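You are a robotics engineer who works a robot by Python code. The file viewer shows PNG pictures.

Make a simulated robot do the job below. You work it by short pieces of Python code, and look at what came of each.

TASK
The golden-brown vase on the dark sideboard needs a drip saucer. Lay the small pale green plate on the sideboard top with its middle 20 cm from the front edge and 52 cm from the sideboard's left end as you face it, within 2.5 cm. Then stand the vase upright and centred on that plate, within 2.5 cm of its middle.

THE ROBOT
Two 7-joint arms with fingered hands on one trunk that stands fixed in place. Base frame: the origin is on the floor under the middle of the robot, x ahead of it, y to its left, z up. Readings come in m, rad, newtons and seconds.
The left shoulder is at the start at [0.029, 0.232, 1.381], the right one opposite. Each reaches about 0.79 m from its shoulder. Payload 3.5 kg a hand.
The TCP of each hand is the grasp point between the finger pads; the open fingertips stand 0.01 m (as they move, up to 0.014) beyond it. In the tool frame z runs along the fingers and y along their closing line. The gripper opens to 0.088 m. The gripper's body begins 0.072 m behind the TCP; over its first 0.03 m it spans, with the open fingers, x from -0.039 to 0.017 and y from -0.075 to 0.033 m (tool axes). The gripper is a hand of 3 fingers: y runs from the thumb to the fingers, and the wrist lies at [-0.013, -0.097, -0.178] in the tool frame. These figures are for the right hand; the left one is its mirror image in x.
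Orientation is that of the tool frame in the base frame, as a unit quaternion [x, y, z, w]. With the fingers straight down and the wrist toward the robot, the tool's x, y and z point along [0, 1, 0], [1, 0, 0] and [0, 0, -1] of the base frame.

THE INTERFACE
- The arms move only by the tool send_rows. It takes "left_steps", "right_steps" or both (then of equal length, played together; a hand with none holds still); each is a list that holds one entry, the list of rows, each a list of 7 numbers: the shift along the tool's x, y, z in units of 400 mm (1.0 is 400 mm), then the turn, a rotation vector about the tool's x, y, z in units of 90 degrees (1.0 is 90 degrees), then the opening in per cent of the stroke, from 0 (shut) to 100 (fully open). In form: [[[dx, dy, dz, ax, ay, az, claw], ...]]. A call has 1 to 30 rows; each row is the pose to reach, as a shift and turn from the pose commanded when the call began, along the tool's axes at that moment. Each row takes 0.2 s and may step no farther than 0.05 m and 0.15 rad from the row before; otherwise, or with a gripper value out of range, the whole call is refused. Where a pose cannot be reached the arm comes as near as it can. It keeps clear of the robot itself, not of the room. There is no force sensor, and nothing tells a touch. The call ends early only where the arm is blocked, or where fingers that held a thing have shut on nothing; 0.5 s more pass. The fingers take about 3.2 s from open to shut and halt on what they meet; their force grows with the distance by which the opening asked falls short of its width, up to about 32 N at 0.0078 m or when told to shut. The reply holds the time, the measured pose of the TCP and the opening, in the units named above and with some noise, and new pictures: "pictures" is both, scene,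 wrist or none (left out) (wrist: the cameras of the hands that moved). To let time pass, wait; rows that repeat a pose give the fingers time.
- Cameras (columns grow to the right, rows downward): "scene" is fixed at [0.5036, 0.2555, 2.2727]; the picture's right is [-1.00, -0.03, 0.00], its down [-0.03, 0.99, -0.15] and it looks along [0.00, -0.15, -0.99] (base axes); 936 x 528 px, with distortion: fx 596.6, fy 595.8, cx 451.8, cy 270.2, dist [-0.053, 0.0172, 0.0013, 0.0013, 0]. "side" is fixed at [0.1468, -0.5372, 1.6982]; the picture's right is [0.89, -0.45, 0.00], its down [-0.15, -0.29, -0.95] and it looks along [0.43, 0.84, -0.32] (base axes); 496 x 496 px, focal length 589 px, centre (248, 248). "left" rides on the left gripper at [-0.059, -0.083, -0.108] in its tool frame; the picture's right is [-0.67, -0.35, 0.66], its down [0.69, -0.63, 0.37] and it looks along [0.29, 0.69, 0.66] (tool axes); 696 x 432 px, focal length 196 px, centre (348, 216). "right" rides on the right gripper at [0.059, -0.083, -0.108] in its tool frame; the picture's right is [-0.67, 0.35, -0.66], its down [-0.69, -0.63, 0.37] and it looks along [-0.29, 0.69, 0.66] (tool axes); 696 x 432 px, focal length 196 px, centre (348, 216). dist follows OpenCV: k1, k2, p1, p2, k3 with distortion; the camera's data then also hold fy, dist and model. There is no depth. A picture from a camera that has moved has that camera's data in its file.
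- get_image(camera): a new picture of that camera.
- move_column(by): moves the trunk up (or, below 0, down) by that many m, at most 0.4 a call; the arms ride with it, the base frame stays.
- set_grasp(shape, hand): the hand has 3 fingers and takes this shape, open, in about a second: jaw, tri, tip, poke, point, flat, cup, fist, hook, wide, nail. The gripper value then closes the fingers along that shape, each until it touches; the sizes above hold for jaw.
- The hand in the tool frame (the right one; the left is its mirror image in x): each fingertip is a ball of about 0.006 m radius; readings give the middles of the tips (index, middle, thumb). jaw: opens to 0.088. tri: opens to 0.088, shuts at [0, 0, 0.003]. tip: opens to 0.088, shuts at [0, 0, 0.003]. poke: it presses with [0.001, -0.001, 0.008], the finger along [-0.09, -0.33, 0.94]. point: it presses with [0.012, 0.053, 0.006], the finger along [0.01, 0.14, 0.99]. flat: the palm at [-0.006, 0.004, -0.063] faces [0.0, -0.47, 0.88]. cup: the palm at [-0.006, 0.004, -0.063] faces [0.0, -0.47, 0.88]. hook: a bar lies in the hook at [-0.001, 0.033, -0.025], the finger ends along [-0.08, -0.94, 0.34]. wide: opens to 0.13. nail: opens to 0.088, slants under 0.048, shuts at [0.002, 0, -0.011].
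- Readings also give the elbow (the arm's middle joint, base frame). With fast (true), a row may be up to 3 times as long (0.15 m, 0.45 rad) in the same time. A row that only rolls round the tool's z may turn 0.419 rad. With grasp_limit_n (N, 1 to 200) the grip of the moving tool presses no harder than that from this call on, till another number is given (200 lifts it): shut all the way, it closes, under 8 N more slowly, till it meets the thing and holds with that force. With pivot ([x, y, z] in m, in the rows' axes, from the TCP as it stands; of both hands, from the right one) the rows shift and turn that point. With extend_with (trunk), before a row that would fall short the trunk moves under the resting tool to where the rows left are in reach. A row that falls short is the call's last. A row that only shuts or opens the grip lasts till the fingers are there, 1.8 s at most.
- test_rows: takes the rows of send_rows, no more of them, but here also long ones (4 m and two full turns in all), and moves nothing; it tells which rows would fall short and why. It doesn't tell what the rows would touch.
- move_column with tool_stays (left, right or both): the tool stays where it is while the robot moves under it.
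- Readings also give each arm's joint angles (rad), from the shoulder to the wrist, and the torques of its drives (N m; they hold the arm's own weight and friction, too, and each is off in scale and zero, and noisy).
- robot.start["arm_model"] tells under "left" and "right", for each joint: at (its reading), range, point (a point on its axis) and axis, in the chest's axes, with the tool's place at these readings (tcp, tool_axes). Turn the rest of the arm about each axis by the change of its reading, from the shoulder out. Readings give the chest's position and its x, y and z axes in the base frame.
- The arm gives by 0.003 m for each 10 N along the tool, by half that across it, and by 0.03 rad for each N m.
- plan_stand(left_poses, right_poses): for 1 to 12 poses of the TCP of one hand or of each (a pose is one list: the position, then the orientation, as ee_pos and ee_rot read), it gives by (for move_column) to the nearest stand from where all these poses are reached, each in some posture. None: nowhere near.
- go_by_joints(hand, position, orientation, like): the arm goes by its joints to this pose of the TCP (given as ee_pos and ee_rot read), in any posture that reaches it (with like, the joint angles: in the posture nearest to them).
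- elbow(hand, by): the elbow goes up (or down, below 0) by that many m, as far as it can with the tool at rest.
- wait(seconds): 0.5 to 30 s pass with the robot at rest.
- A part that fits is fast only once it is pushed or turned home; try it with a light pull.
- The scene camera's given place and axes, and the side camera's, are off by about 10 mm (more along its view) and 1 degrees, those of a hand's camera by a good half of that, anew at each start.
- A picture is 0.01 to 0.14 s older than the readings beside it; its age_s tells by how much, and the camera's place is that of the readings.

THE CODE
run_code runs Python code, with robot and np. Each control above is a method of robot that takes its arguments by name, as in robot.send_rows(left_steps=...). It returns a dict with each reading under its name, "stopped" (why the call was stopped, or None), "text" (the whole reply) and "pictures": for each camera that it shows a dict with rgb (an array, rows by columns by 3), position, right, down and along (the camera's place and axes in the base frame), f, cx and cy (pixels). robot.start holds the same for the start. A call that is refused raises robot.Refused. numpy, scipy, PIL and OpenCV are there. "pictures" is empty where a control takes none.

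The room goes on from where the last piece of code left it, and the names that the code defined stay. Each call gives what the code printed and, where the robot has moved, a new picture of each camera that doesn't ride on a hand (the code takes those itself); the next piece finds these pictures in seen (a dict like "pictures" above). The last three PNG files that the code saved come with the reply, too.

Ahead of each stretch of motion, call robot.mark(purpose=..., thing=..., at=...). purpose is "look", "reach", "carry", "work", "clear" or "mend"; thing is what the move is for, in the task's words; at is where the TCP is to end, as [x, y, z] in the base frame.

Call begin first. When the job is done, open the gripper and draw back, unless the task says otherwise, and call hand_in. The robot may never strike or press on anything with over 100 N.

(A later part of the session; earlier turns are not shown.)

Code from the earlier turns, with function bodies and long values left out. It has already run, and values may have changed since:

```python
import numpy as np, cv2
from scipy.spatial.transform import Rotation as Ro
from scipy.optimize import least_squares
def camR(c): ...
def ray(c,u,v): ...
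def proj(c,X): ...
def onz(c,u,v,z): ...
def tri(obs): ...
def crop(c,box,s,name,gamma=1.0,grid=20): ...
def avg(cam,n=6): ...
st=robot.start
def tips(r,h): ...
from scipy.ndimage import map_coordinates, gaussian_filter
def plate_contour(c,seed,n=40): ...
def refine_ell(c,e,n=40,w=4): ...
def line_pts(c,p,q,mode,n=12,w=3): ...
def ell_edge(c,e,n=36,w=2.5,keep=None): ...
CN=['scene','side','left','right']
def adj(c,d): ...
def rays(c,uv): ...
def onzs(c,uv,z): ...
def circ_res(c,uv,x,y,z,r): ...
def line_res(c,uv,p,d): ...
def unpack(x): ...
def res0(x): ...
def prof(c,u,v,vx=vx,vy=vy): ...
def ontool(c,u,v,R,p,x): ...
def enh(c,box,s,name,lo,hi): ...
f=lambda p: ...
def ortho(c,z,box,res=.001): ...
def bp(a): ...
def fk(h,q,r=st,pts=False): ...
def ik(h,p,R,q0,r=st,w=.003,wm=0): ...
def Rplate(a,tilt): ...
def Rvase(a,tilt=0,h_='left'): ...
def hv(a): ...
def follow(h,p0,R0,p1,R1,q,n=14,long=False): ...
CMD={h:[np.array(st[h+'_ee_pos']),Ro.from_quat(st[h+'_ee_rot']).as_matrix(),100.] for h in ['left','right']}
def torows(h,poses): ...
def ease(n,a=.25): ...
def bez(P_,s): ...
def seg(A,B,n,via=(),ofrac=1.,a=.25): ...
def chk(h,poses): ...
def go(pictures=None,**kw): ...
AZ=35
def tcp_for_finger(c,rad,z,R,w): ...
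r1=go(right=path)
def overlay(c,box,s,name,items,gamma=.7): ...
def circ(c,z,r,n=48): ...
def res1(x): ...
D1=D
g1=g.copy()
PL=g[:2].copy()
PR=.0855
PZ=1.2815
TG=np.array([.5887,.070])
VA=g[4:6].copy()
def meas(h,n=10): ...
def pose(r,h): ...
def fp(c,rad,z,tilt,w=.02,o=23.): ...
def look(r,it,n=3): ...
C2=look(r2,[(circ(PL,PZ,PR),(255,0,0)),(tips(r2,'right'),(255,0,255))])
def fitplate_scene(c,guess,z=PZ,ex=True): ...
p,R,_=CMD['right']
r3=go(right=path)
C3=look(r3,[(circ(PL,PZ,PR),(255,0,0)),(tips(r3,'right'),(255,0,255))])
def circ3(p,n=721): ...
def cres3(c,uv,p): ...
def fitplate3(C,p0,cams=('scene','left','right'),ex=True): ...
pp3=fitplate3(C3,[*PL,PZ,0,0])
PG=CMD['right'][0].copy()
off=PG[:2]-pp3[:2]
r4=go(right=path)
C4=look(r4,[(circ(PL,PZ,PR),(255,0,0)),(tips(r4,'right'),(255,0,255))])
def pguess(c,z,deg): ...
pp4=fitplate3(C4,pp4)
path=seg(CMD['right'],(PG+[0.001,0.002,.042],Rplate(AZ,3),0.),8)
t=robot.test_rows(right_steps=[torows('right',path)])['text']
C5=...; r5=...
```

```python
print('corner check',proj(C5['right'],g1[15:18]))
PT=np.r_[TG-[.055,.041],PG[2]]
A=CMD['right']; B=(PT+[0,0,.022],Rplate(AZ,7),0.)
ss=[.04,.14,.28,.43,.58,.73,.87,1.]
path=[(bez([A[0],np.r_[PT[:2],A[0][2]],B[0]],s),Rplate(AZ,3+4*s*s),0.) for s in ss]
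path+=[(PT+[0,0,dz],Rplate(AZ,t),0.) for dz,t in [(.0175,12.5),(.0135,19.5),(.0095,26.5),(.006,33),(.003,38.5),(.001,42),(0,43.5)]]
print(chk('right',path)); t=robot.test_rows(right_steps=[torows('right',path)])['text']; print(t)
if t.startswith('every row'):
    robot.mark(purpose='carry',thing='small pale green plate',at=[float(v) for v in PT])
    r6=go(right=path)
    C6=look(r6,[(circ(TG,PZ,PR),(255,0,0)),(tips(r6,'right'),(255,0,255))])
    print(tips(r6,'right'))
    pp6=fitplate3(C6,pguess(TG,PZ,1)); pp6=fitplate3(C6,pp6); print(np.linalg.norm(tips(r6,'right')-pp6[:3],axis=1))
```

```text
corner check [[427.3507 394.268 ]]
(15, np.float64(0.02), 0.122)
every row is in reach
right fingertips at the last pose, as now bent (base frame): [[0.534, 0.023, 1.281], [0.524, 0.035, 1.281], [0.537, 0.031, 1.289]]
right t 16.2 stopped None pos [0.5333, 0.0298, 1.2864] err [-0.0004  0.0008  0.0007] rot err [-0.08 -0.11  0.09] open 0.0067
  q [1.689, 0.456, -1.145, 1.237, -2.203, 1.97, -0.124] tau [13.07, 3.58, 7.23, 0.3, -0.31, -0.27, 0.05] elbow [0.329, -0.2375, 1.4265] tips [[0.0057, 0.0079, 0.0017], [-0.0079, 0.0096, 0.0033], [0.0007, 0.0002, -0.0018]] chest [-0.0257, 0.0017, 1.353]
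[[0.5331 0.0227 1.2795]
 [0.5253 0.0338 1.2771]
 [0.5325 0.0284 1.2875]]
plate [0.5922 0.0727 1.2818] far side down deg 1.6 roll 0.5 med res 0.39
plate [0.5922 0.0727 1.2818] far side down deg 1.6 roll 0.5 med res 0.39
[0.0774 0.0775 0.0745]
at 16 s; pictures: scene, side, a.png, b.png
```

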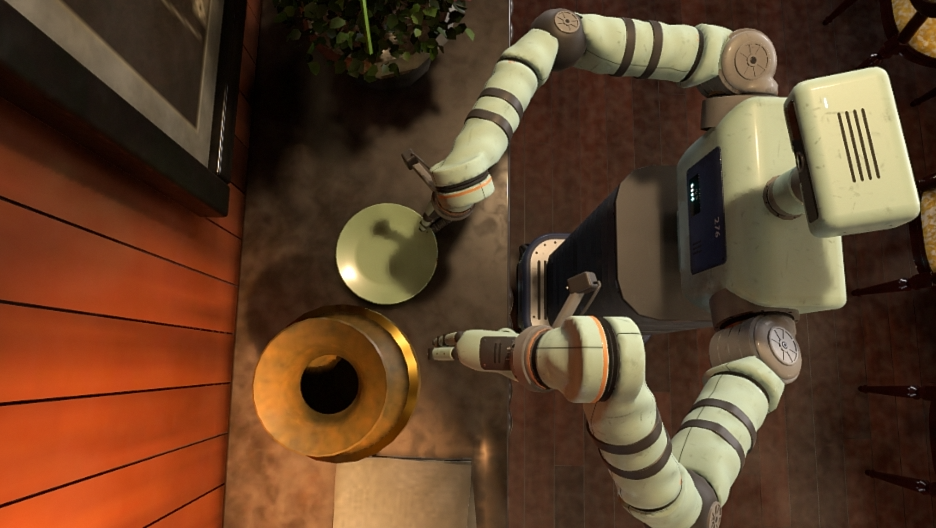

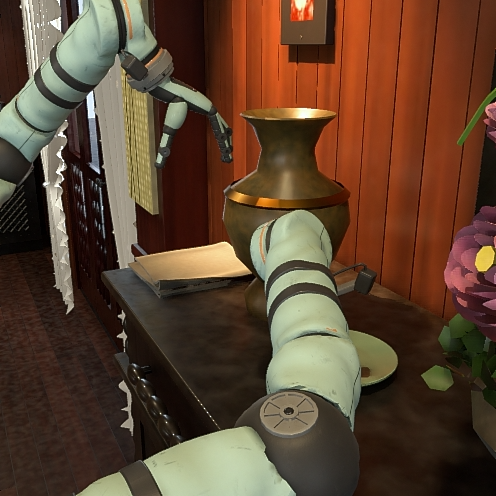

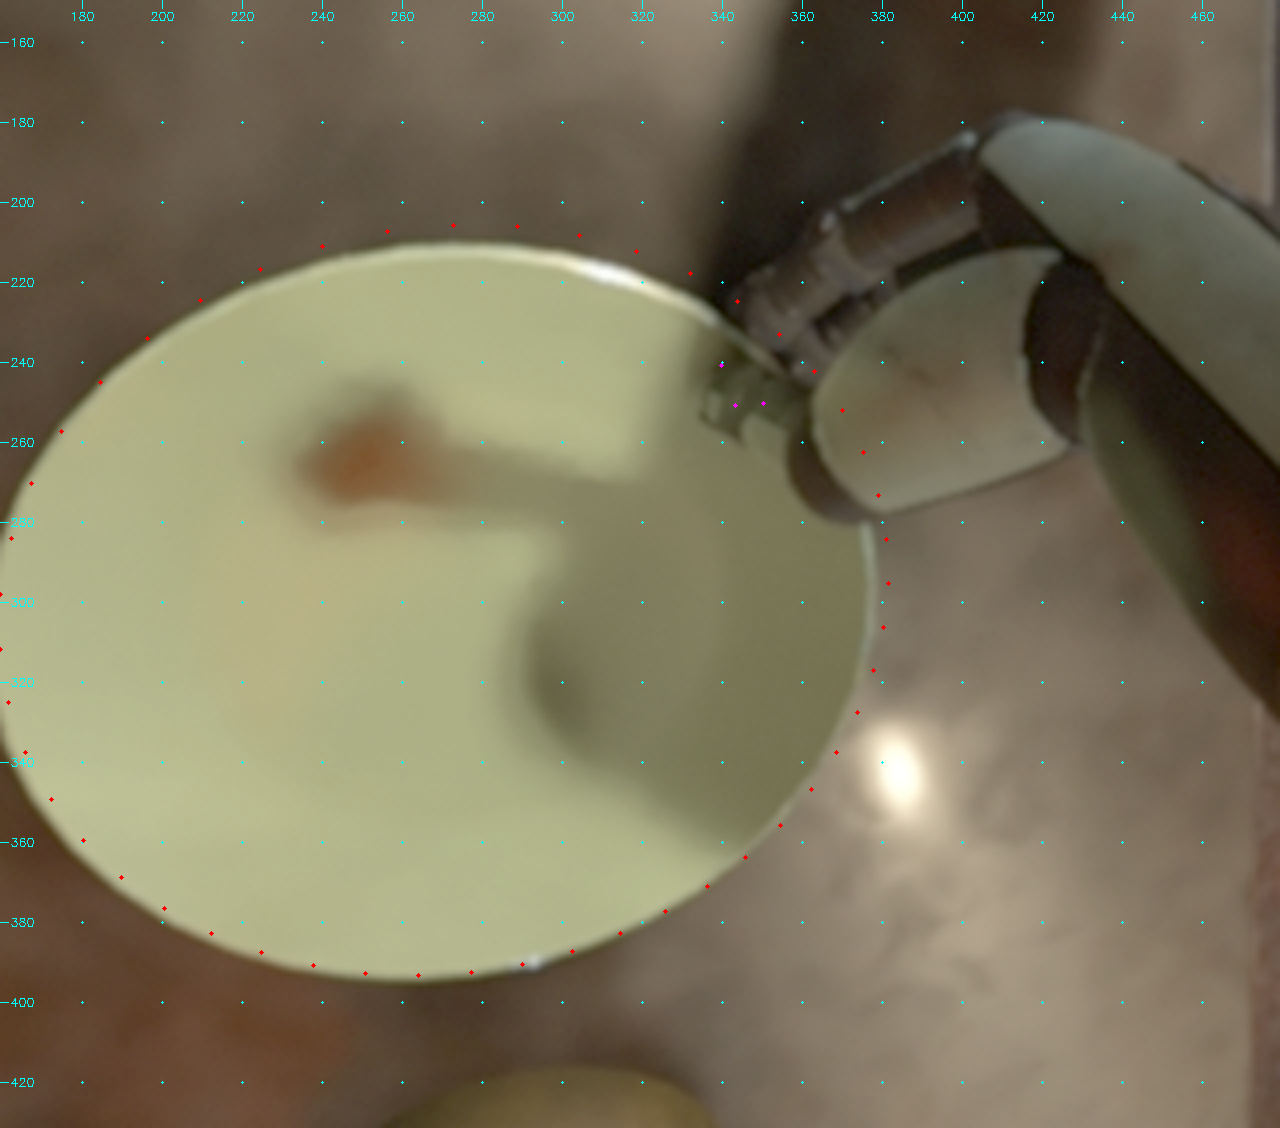

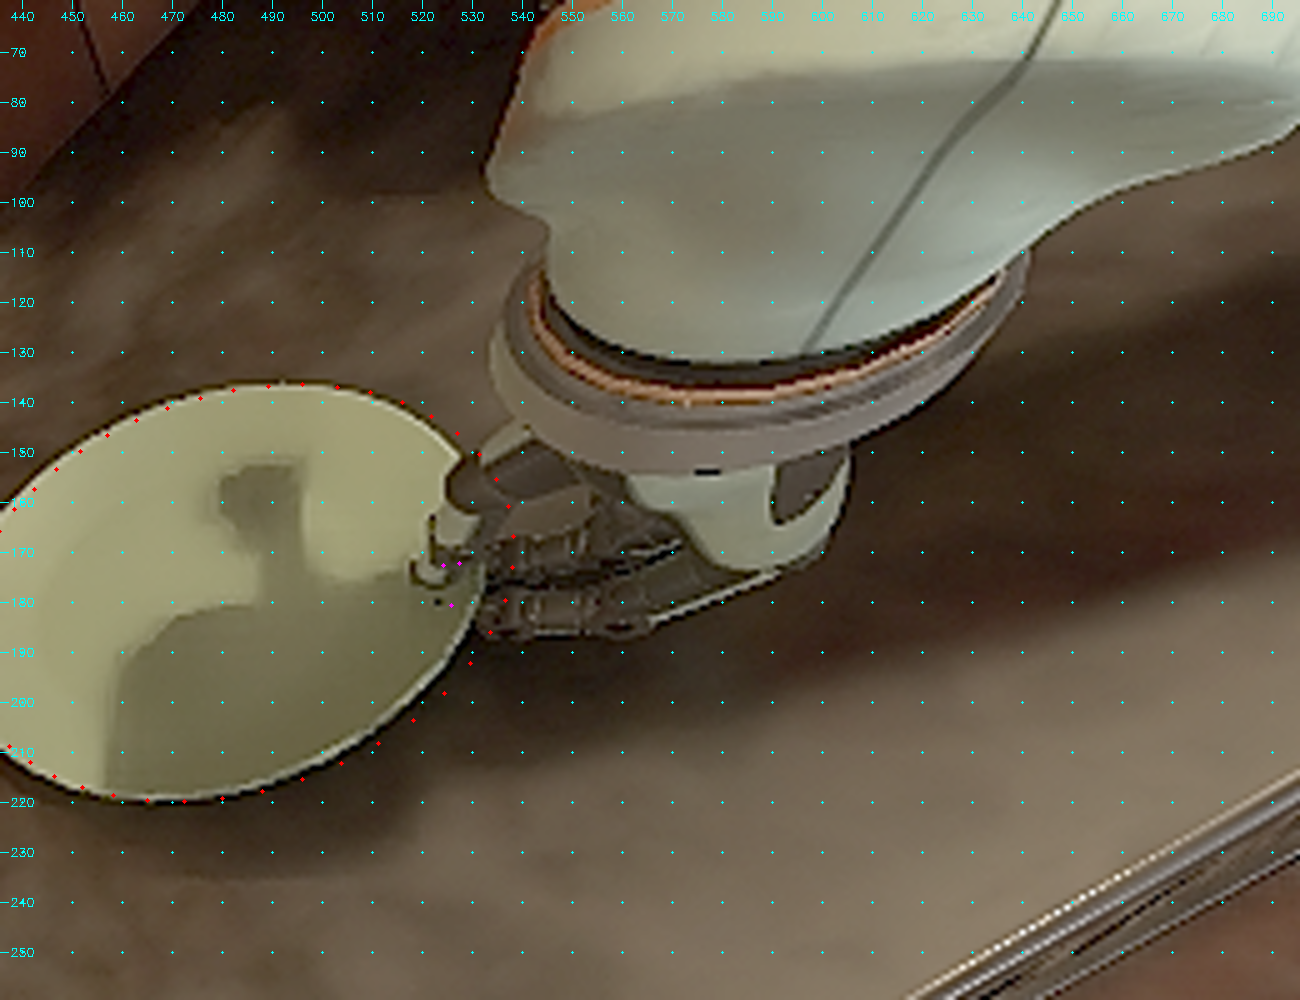

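```python
R=CMD['right'][1]; hb=-np.r_[hv(AZ),0]
path=[(PT+hb*b+[0,0,dz],R,o) for b,dz,o in [(0,-.0005,7),(.0003,-.0003,13),(.001,.0008,19),(.003,.0018,21),(.008,.0025,21),(.016,.004,21)]]
rest=(np.array([.355,-.10,1.345]),Rplate(42,30),21.)
A=path[-1]; rv=Ro.from_matrix(rest[1]@A[1].T).as_rotvec()
for s in [.09,.2,.32,.45,.58,.70,.81,.90,.965,1]:
    path.append((bez([A[0],A[0]+hb*.07+[0,0,.025],rest[0]],s),Ro.from_rotvec(rv*s*s).as_matrix()@A[1],21.))
print(chk('right',path)); t=robot.test_rows(right_steps=[torows('right',path)])['text']; print(t)
if t.startswith('every row'):
    robot.mark(purpose='clear',thing='small pale green plate',at=[float(v) for v in rest[0]])
    r7=go(right=path)
    P7={c:avg(c,4) for c in CN}; C7={k:adj(P7[k],D1[k]) for k in CN}
    pp7=fitplate3(C7,pguess(TG,PZ,0),cams=('scene','left','side'),ex=False); print(fitplate_scene(C7['scene'],pp7[:2],ex=False))
    overlay(C7['right'],(0,0,696,432),2,'a.png',[(circ(TG,PZ,PR),(255,0,0)),(g1[15:18],(255,0,255))],.6)
```

```text
(16, np.float64(0.0278), 0.044)
every row is in reach
right fingertips at the last pose, as now bent (base frame): [[0.357, -0.106, 1.338], [0.348, -0.095, 1.336], [0.354, -0.101, 1.346]]
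right t 20.1 stopped None pos [0.3546, -0.0999, 1.3444] err [-0.0004  0.0001 -0.0006] rot err [-0.19  0.13 -0.2 ] open 0.0194
  q [1.426, 1.086, -0.703, 2.32, -2.066, 1.993, 0.19] tau [9.05, 2.21, 5.77, -1.1, -0.16, -0.14, -0.01] elbow [0.256, -0.4309, 1.4192] tips [[0.0056, 0.0155, 0.0027], [-0.0093, 0.0151, 0.003], [-0.0011, -0.0142, 0.0019]] chest [-0.0272, -0.0005, 1.353]
plate [0.593  0.0717 1.2807] far side down deg -0.5 roll -0.1 med res 0.2
[0.5925 0.0712 0.0852]
at 20 s; pictures: scene, side, a.png
```

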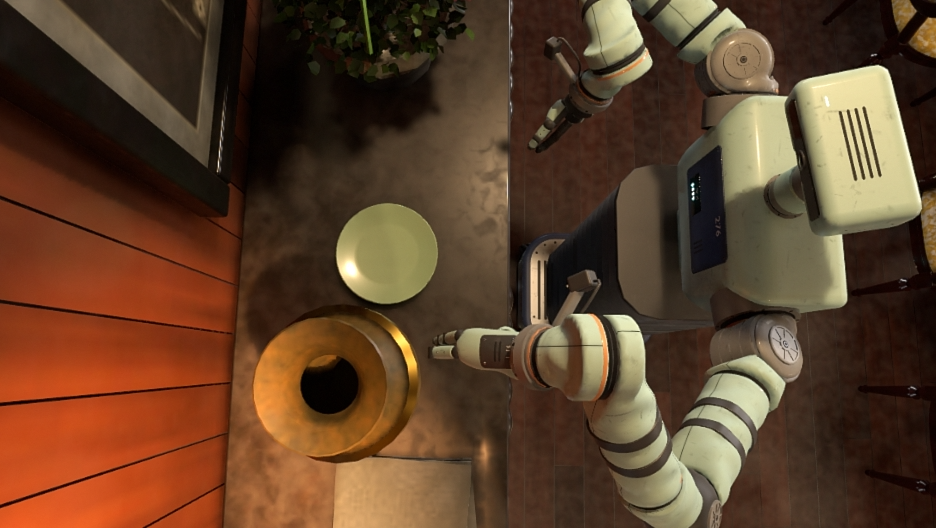

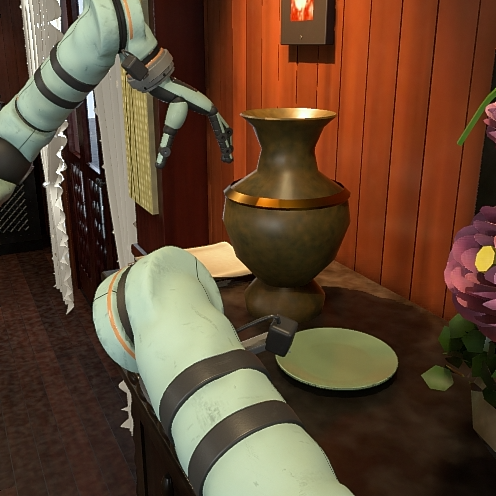

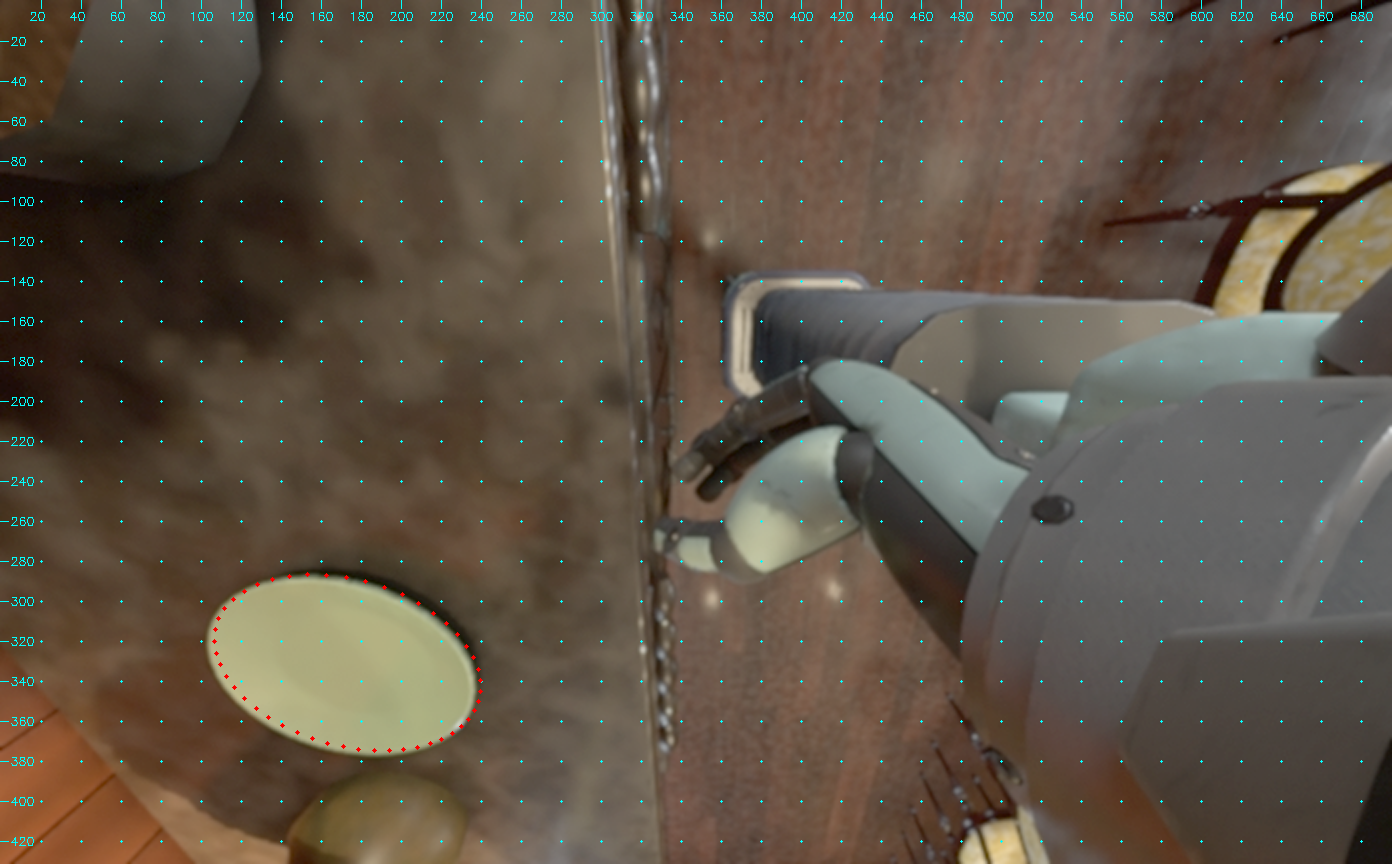

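```python
PF=np.array([.5927,.0714])
AV=-42; Rv=Rvase(AV); NECK=np.array([0,.002,-.008]); ZN=1.541
GV=np.r_[VA,ZN]-Rv@NECK
robot.mark(purpose='reach',thing='golden-brown vase',at=[float(v) for v in GV])
r8=robot.set_grasp(shape='wide',hand='left'); print(r8['left_fingertips'],r8['left_opening'],r8['left_ee_pos'],r8['stopped'])
ps=[pose(r,'left') for r in [st,r1,r3,r4,r5,r7,r8]]
CMD['left']=[np.mean([p[0] for p in ps],0),Ro.from_matrix([p[1] for p in ps]).mean().as_matrix(),100.]; print(CMD['left'])
VPZ=np.array([(1.2637,.064),(1.292,.0695),(1.319,.0485),(1.36,.084),(1.425,.1045),(1.469,.1025),(1.505,.049),(1.5405,.0427),(1.575,.056),(1.5925,.0745),(1.5925,0)])
pr_=np.vstack([np.linspace(a,b,20) for a,b in zip(VPZ,VPZ[1:])])
def chain(pts,r): return [(*p,r) for a,b in zip(pts,pts[1:]) for p in np.linspace(a,b,4)]
ft=np.array(r8['left_fingertips'])
HS=np.array(chain([(-.01,.028,-.069),(-.008,.06,-.045),(-.006,.072,-.023),ft[0]],.008)+chain([(.012,.028,-.069),(.012,.06,-.045),(.01,.072,-.023),ft[1]],.008)+chain([(0,-.03,-.08),(0,-.045,-.05),(0,-.058,-.027),ft[2]],.009)+
   [(-.008,.008,-.075,.012),(.014,.008,-.075,.012),(.008,-.02,-.095,.025),(.013,-.055,-.125,.04),(.013,-.097,-.178,.065),(-.065,-.09,-.115,.028)])
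def clear(p,R,c):
    X=p+HS[:,:3]@R.T; zr=np.c_[X[:,2],np.linalg.norm(X[:,:2]-c,axis=1)]
    d=np.linalg.norm(zr[:,None]-pr_[None],axis=2).min(1)-HS[:,3]; return round(d.min(),4),int(d.argmin())
preV=(GV-Rv[:,2]*.06,Rv,100.)
A=CMD['left']; rv=Ro.from_matrix(Rv@A[1].T).as_rotvec(); n=18
sr=np.r_[ease(16,.2),1,1]
pathV=[(bez([A[0],[.46,.33,1.55],preV[0]-Rv[:,2]*.08,preV[0]],s),Ro.from_rotvec(rv*k).as_matrix()@A[1],100.) for s,k in zip(ease(n),sr)]
print(chk('left',pathV),[clear(p,R,VA) for p,R,o in pathV]); print([clear(GV-Rv[:,2]*d,Rv,VA) for d in (.05,.04,.03,.02,.01,0)])
print(robot.test_rows(left_steps=[torows('left',pathV+[(GV,Rv,100)])])['text'])
q=np.array(r8['left_joint angles'])
for p,R,o in pathV[1::2]:
    q,e=ik('left',p,R,q); print(p.round(3),q.round(2))
```

```text
[[-0.0047, 0.069, -0.011], [0.0089, 0.0704, -0.0095], [0.0011, -0.0707, -0.0119]] 0.1275 [0.4531, 0.2316, 1.5433] None
[array([0.4533, 0.2318, 1.5443]), array([[-0.0014,  1.    ,  0.0038],
       [ 1.    ,  0.0014, -0.001 ],
       [-0.001 ,  0.0038, -1.    ]]), 100.0]
(18, np.float64(0.0179), 0.135) [(np.float64(0.0362), 18), (np.float64(0.0336), 19), (np.float64(0.0303), 7), (np.float64(0.0253), 7), (np.float64(0.0234), 7), (np.float64(0.0255), 7), (np.float64(0.0301), 9), (np.float64(0.0346), 11), (np.float64(0.0385), 11), (np.float64(0.0423), 11), (np.float64(0.0454), 11), (np.float64(0.0476), 11), (np.float64(0.0487), 11), (np.float64(0.0476), 11), (np.float64(0.045), 11), (np.float64(0.041), 11), (np.float64(0.0374), 11), (np.float64(0.0361), 11)]
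[(np.float64(0.03), 11), (np.float64(0.0246), 11), (np.float64(0.02), 11), (np.float64(0.0164), 11), (np.float64(0.0132), 31), (np.float64(0.0079), 36)]
every row is in reach
left fingertips at the last pose, as now bent (base frame): [[0.672, 0.33, 1.547], [0.673, 0.331, 1.533], [0.578, 0.228, 1.541]]
[0.454 0.241 1.545] [ 1.93  1.24 -0.96  1.51  2.34 -2.18  1.56]
[0.459 0.267 1.546] [ 1.81  1.37 -0.85  1.59  2.24 -1.96  1.56]
[0.472 0.299 1.546] [ 1.64  1.51 -0.77  1.64  2.13 -1.66  1.55]
[0.491 0.321 1.545] [ 1.49  1.61 -0.72  1.68  2.02 -1.33  1.58]
[0.515 0.334 1.544] [ 1.36  1.67 -0.72  1.73  1.85 -1.01  1.71]
[0.541 0.337 1.543] [ 1.25  1.66 -0.71  1.77  1.53 -0.77  2.05]
[0.568 0.329 1.541] [ 1.13  1.53 -0.6   1.8   1.12 -0.77  2.51]
[0.586 0.317 1.541] [ 1.12  1.43 -0.58  1.78  0.98 -0.83  2.66]
[0.591 0.312 1.541] [ 1.14  1.4  -0.59  1.76  0.97 -0.84  2.66]
at 21 s; pictures: scene, side
```

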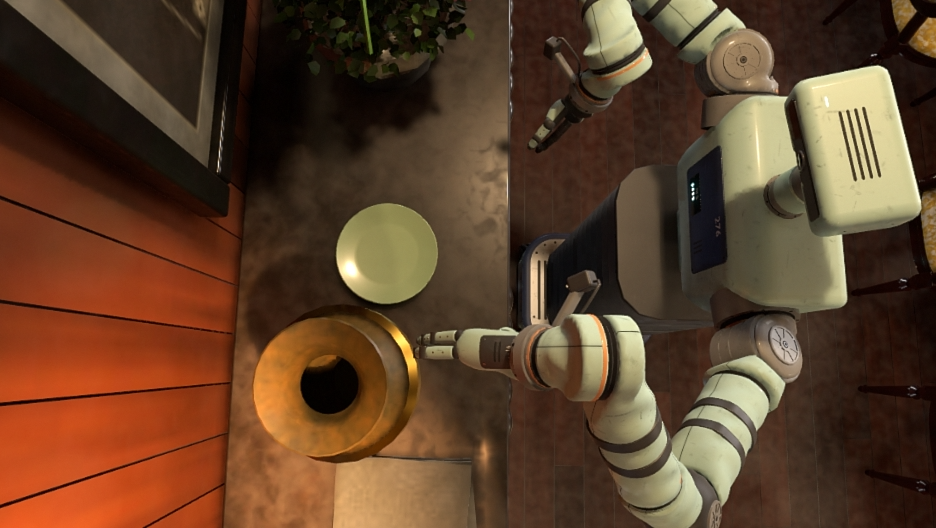

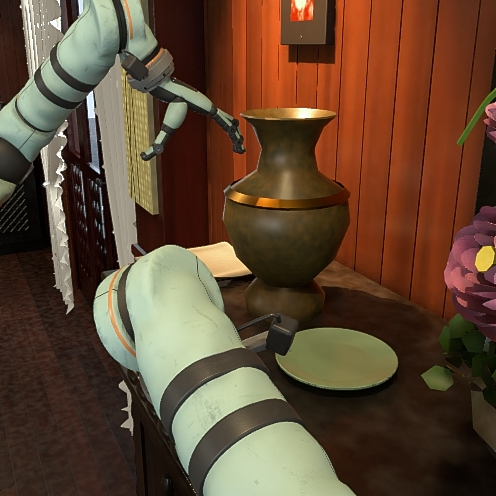

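```python
robot.mark(purpose='reach',thing='golden-brown vase',at=[float(v) for v in GV])
r9=go(left=pathV)
def vase_items(c,dz=0): return [(circ(c,1.5925+dz,.0745),(255,0,0)),(circ(c,1.469+dz,.1025),(0,255,0)),(circ(c,1.5405+dz,.0427,24),(0,128,255))]
def lookV(r,it,n=3):
    P_={c:avg(c,n) for c in CN}; C={k:adj(P_[k],D1[k]) for k in CN}; it=it+[(tips(r,'left'),(255,0,255))]
    overlay(C['left'],(0,0,696,432),2,'a.png',it,.6)
    overlay(C['side'],(130,40,470,430),3,'b.png',it,.6)
    overlay(C['scene'],(220,140,600,528),3,'c.png',it,.7)
    return C
C9=lookV(r9,vase_items(VA)+[(g1[15:18],(255,0,255)),(circ(PF,PZ,PR),(255,0,0))])
```

```text
left t 25.8 stopped None pos [0.5897, 0.3111, 1.543] err [-0.0018 -0.0013  0.002 ] rot err [ 0.06  0.15 -0.1 ] open 0.1295
  q [1.168, 1.426, -0.623, 1.778, 0.97, -0.836, 2.688] tau [12.68, 5.87, 8.64, -1.48, -0.3, 0.06, -0.09] elbow [0.171, 0.4998, 1.4088] tips [[-0.0055, 0.0697, -0.0131], [0.0086, 0.0708, -0.0105], [0.0001, -0.0705, -0.0132]] chest [-0.0258, -0.0002, 1.3534]
at 26 s; pictures: scene, side, a.png, b.png, c.png
```

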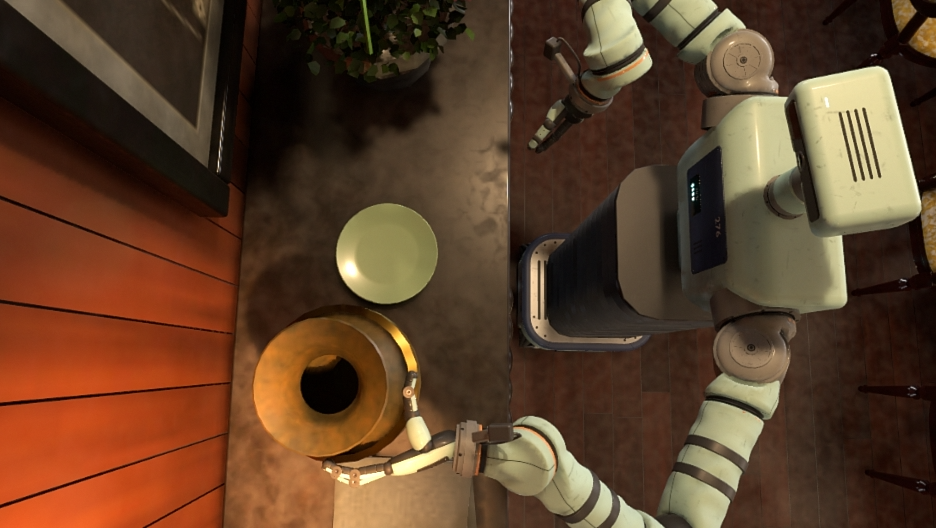

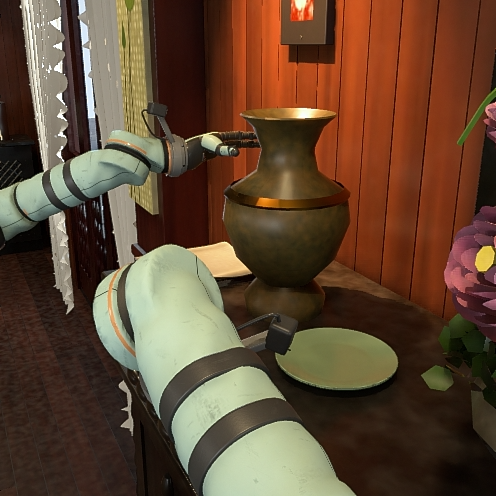

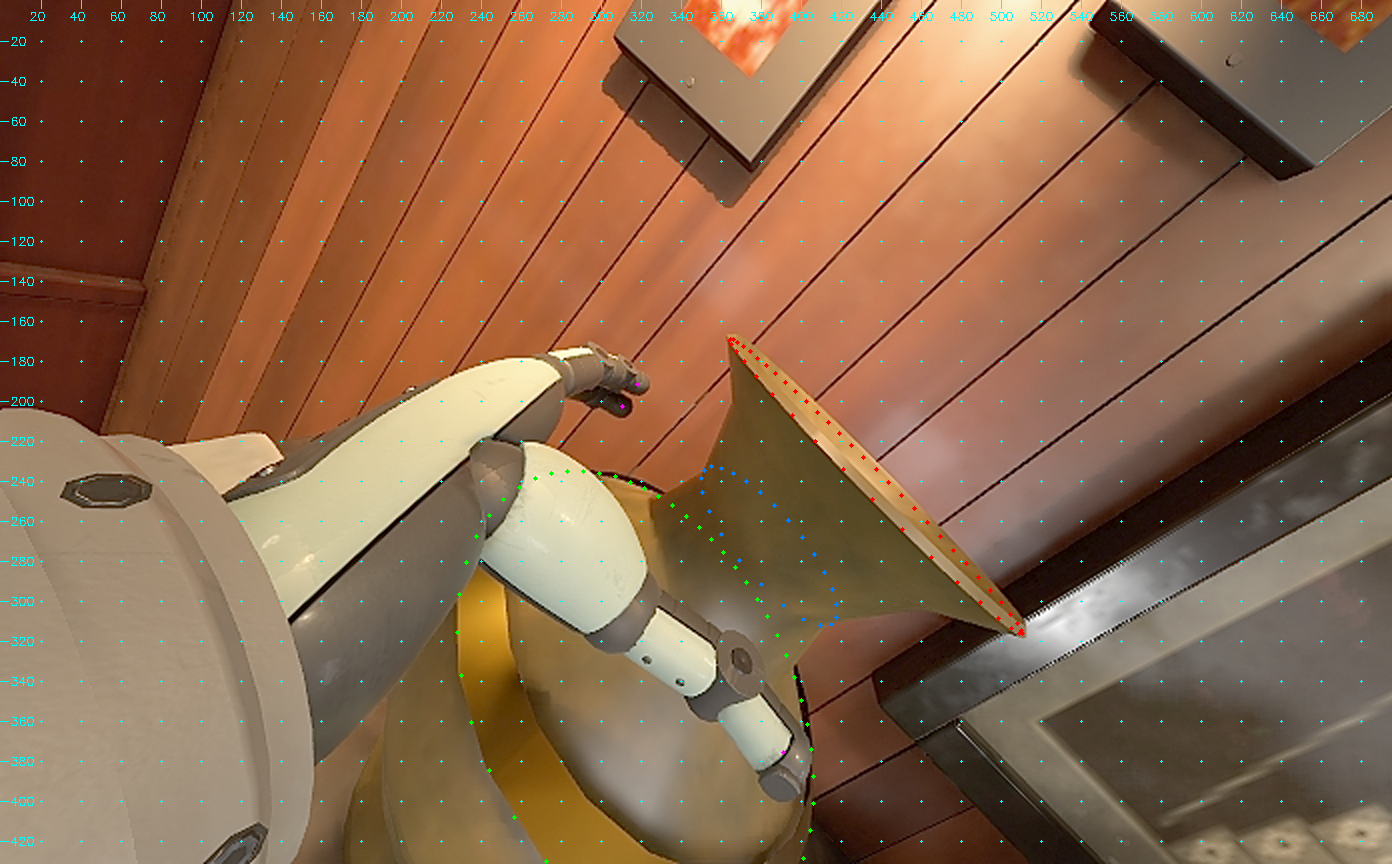

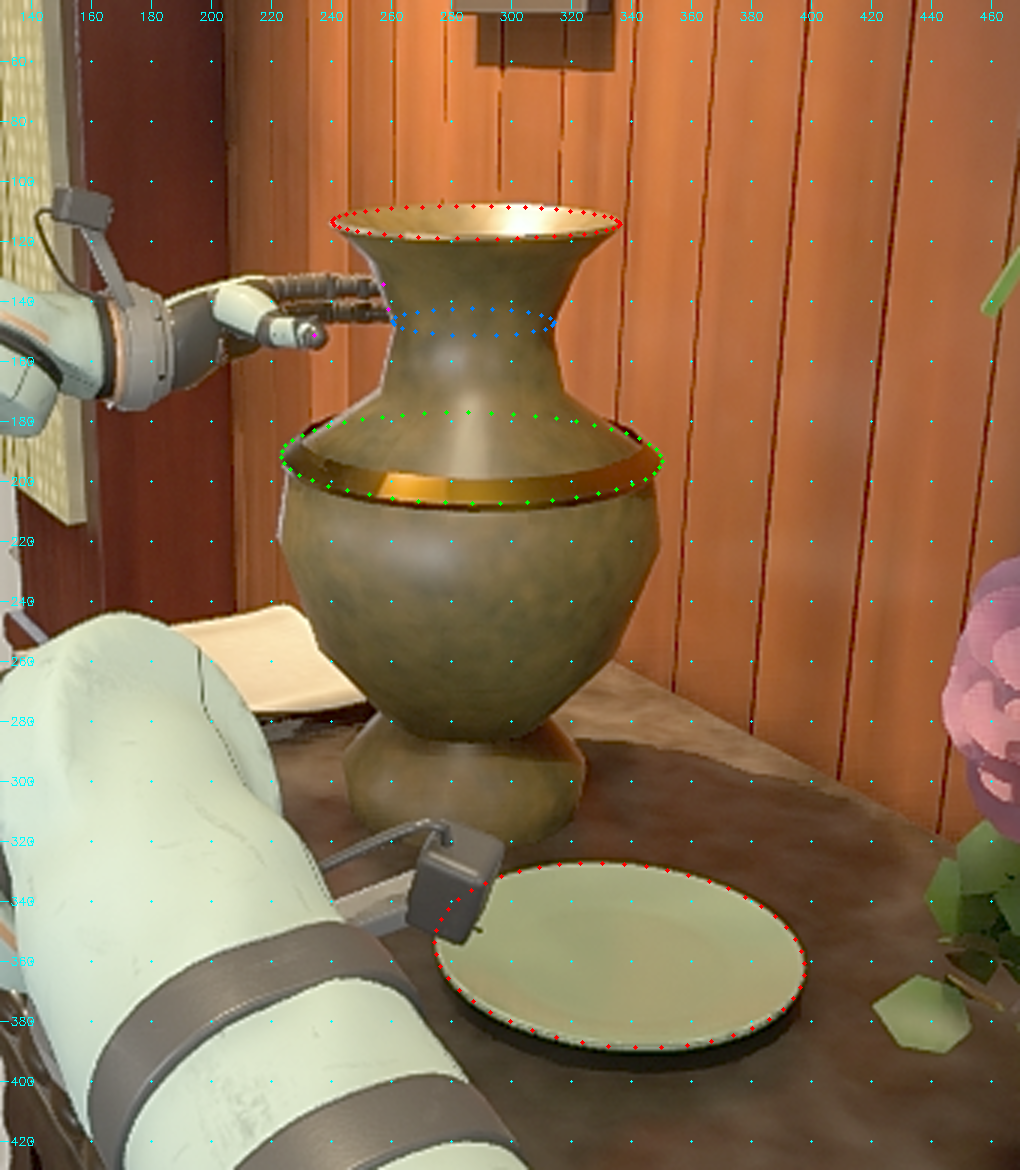

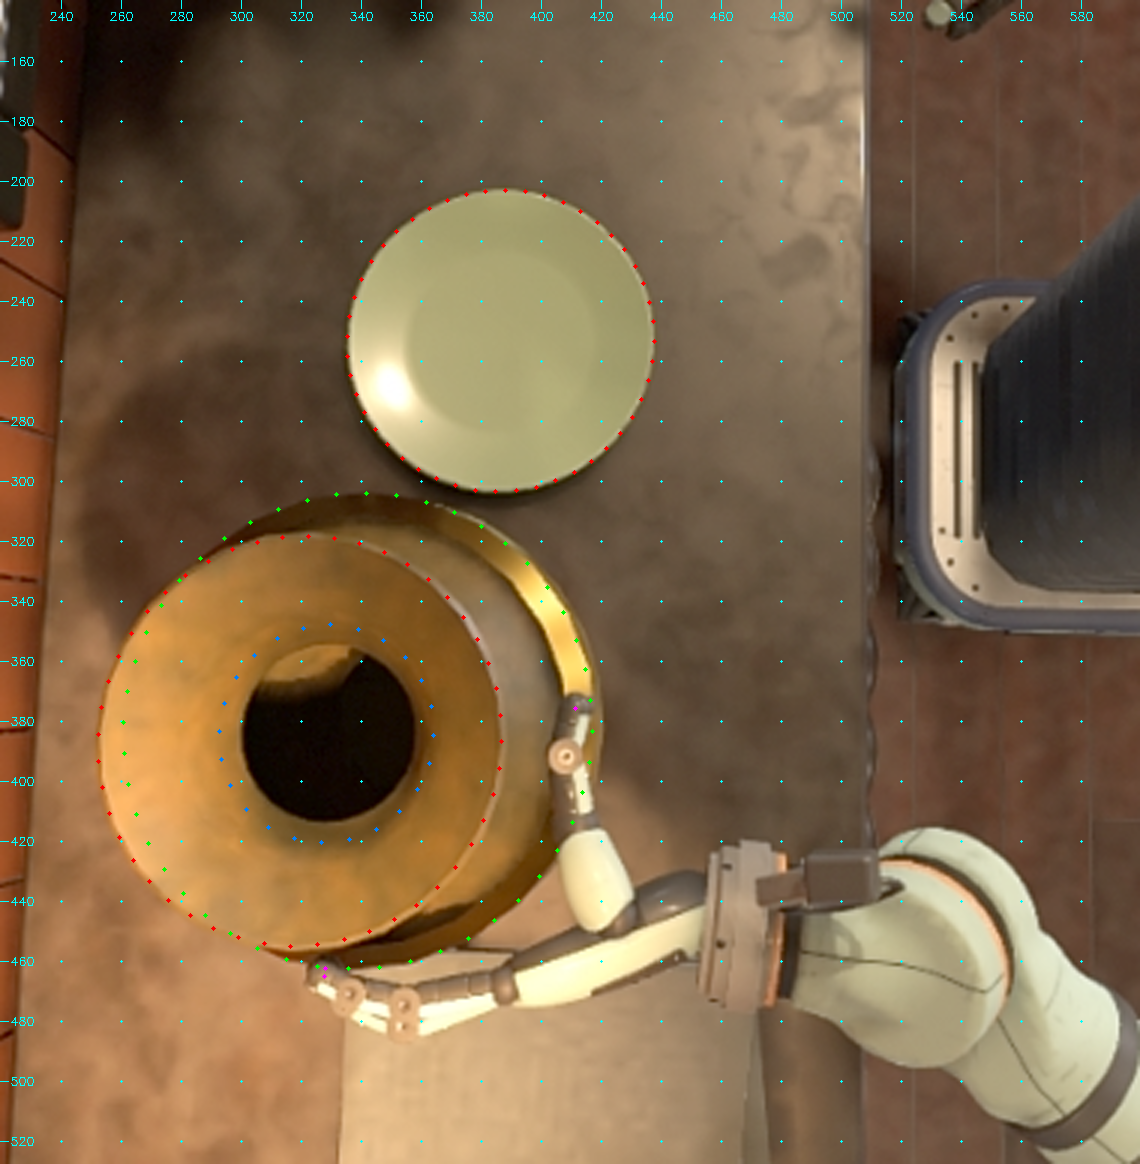

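```python
p,R=pose(r9,'left')
for u,v,z in [(402,392,1.545),(405,410,1.545),(405.5,422,1.548),(408,436,1.552),(413,447,1.556),(400,452.5,1.558),(388,459,1.553),(370,465.5,1.551),(345,466,1.55)]:
    X=onzs(C9['scene'],[[u,v]],z)[0]; t=(X-p)@R; rr=np.interp(z-.002,VPZ[:-1,0],VPZ[:-1,1])
    print((u,v),t.round(4),[round(np.hypot(t[1]-.002,t[2]-zc)-rr,4) for zc in (-.008,-.012,-.016)])
```

```text
(402, 392) [-0.0019 -0.0492 -0.0183] [np.float64(0.0086), np.float64(0.008), np.float64(0.0076)]
(405, 410) [-0.0019 -0.0365 -0.0353] [np.float64(0.0036), np.float64(0.0014), np.float64(-0.0006)]
(405.5, 422) [-0.0049 -0.0272 -0.0452] [np.float64(0.0025), np.float64(-0.0006), np.float64(-0.0035)]
(408, 436) [-0.0088 -0.0181 -0.0582] [np.float64(0.0077), np.float64(0.004), np.float64(0.0004)]
(413, 447) [-0.0128 -0.0136 -0.0707] [np.float64(0.0167), np.float64(0.0129), np.float64(0.009)]
(400, 452.5) [-0.0148  0.0008 -0.064 ] [np.float64(0.0073), np.float64(0.0033), np.float64(-0.0007)]
(388, 459) [-0.0099  0.0163 -0.0591] [np.float64(0.0063), np.float64(0.0025), np.float64(-0.0013)]
(370, 465.5) [-0.0079  0.0361 -0.0491] [np.float64(0.0074), np.float64(0.0044), np.float64(0.0015)]
(345, 466) [-0.007   0.0564 -0.0284] [np.float64(0.0125), np.float64(0.0112), np.float64(0.0102)]
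at 26 s; pictures: none, as the robot has not moved
```

```python
NECK=np.array([0,.005,-.010]); GV=np.r_[VA,ZN]-Rv@NECK
CMD['left'][0]=CMD['left'][0]+np.array([-.001,-.0007,.001])
path=seg(CMD['left'],(GV,Rv,100.),6)+[(GV,Rv,0.)]
print(chk('left',path),GV)
robot.mark(purpose='reach',thing='golden-brown vase',at=[float(v) for v in GV])
r10=go(left=path)
C10=lookV(r10,vase_items(VA))
```

```text
(7, np.float64(0.0134), 0.0) [0.6355 0.2687 1.541 ]
left t 30.9 stopped None pos [0.6333, 0.2695, 1.5409] err [-0.0022  0.0008 -0.0001] rot err [ 0.   0.  -0.1] open 0.0966
  q [1.264, 1.208, -0.667, 1.641, 0.876, -0.906, 2.676] tau [15.68, 5.47, 9.75, -0.97, -0.71, 0.08, 0.01] elbow [0.2271, 0.4622, 1.3961] tips [[-0.0033, 0.053, -0.003], [0.0089, 0.0474, 0.0026], [0.0009, -0.0402, 0.0043]] chest [-0.0261, -0.0001, 1.3534]
at 31 s; pictures: scene, side, a.png, b.png, c.png
```

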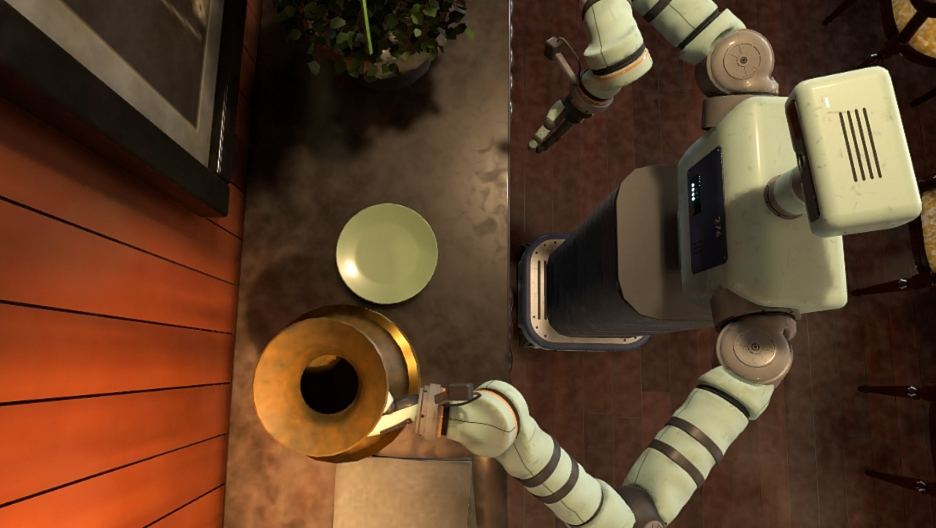

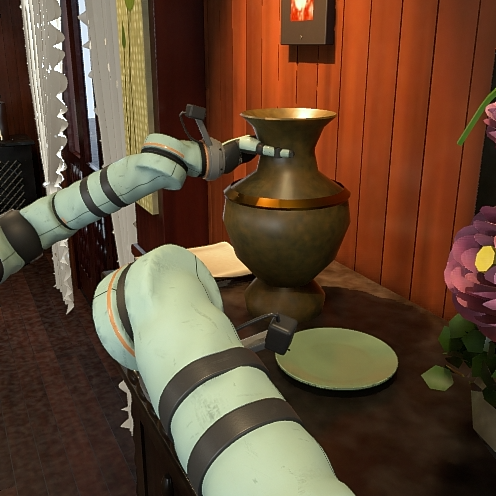

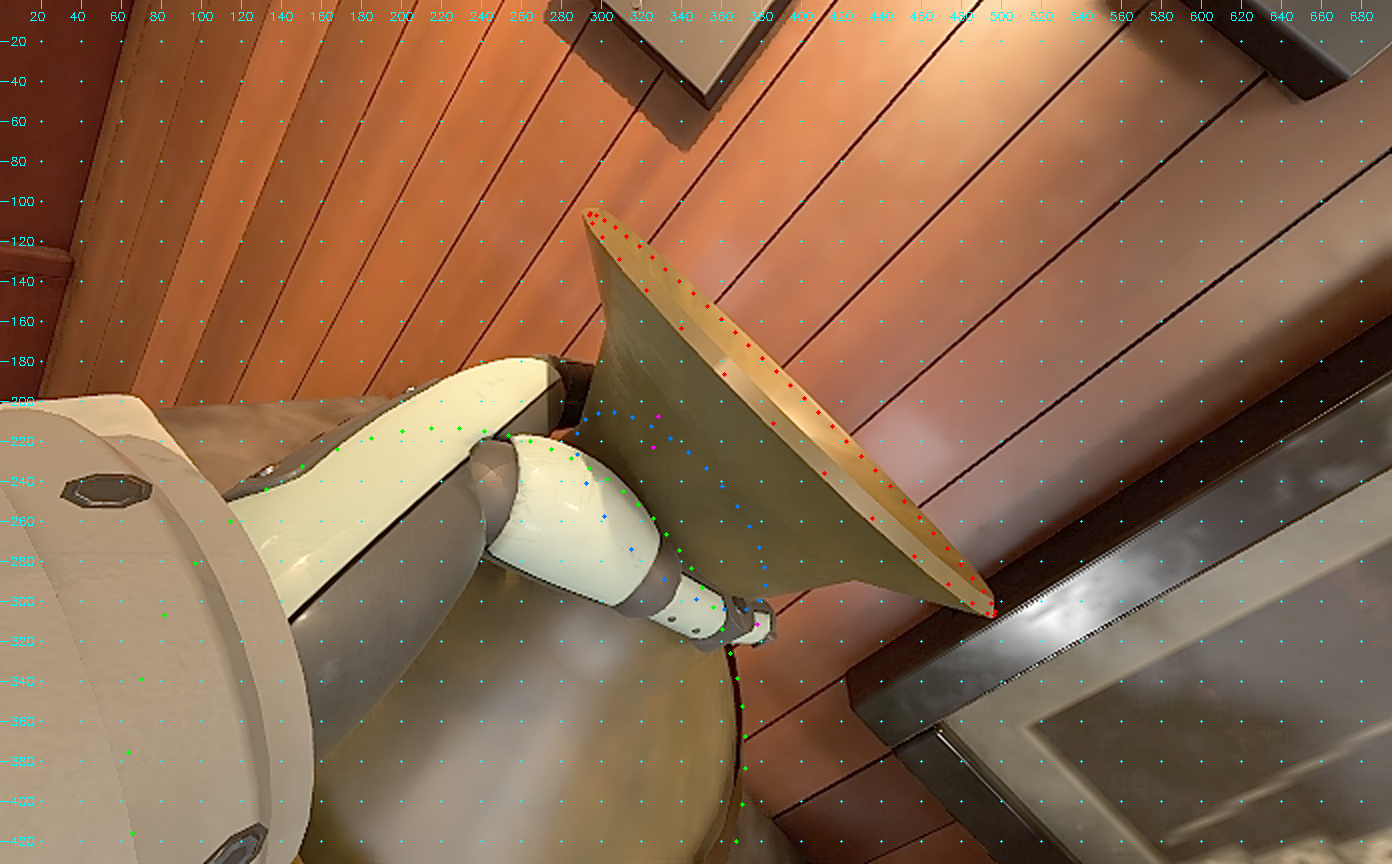

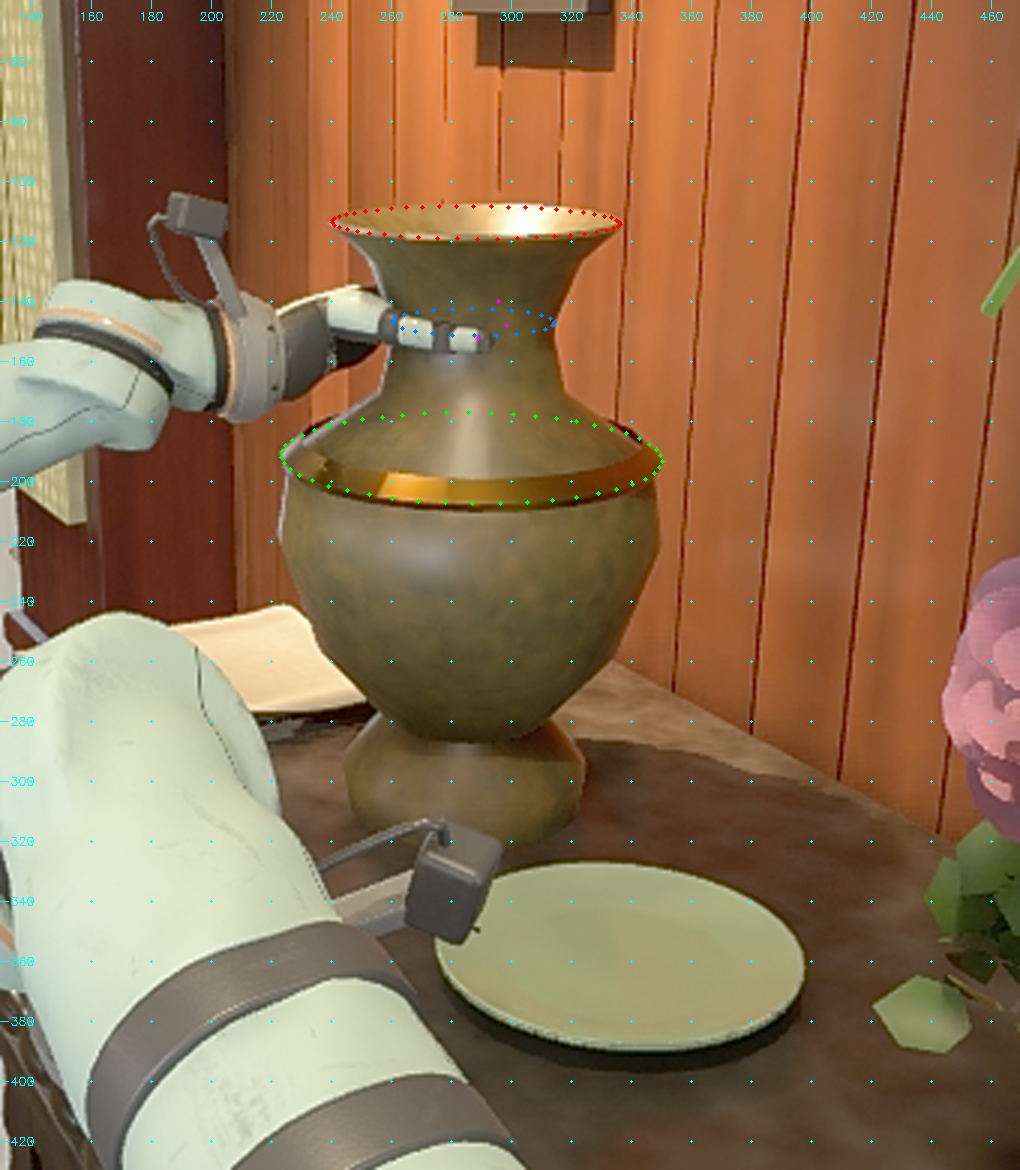

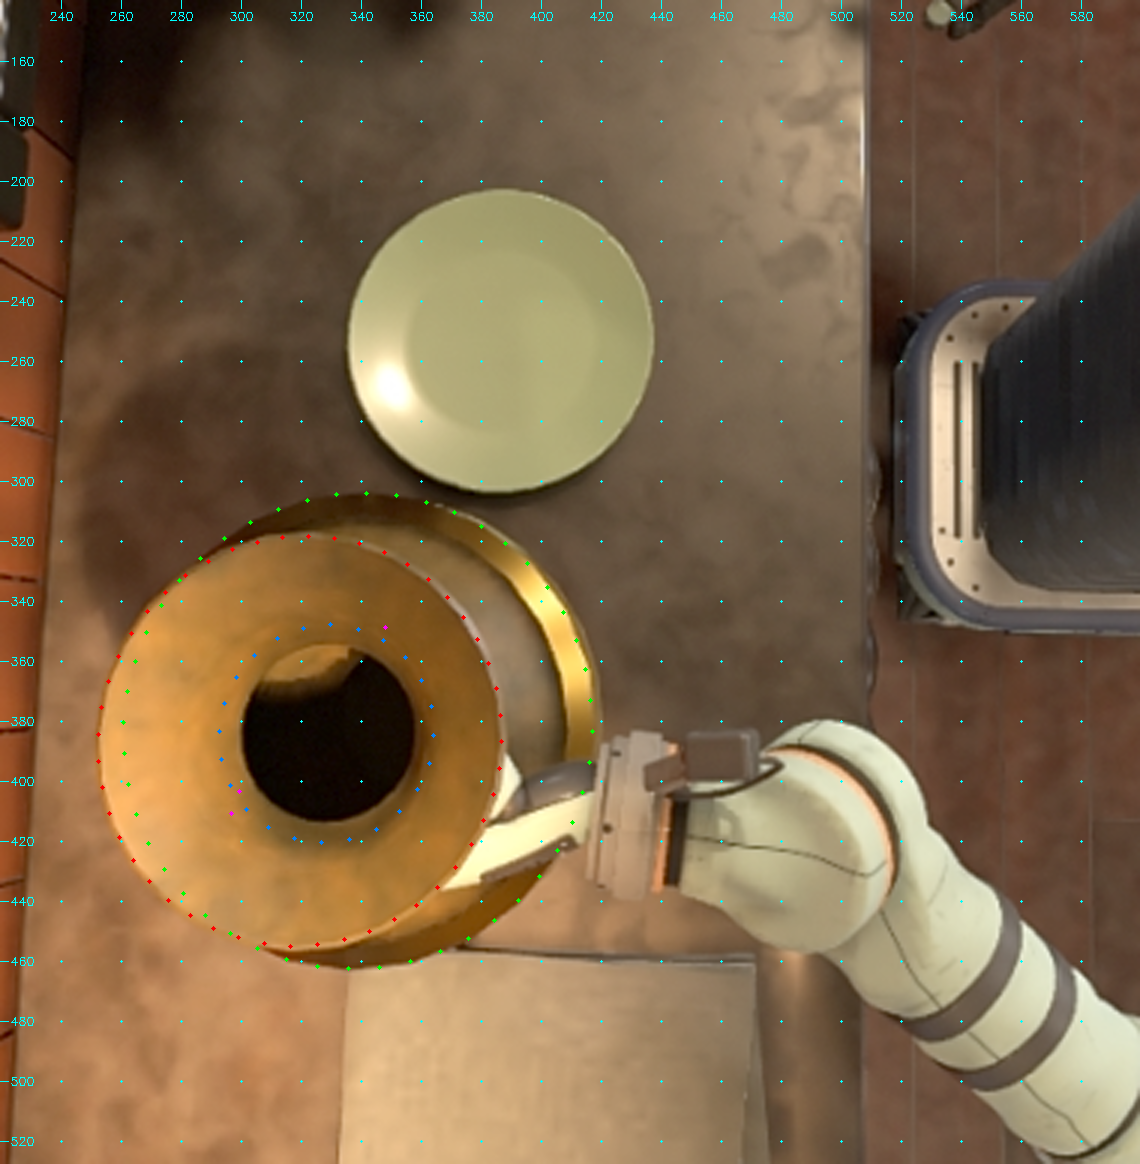

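```python
AV2=-58
endV=np.r_[PF,ZN+.013]-Rvase(AV2)@NECK
robot.mark(purpose='carry',thing='golden-brown vase',at=[float(v) for v in endV])
path=seg(CMD['left'],(GV+[0,0,.05],Rv,0.),7,a=.35)
r11=go(left=path)
C11=lookV(r11,vase_items(VA,.048))
```

```text
left t 32.8 stopped None pos [0.6378, 0.2716, 1.5895] err [ 0.0023  0.0029 -0.0015] rot err [-0.74  0.11 -0.02] open 0.0891
  q [1.408, 1.197, -0.691, 1.546, 1.014, -0.958, 2.595] tau [31.74, 8.49, 21.58, -0.27, -2.65, 1.67, 0.17] elbow [0.2334, 0.4522, 1.426] tips [[-0.0004, 0.054, -0.0037], [0.011, 0.0495, 0.0029], [0.0099, -0.0392, 0.0019]] chest [-0.0207, 0.0042, 1.3535]
at 33 s; pictures: scene, side, a.png, b.png, c.png
```

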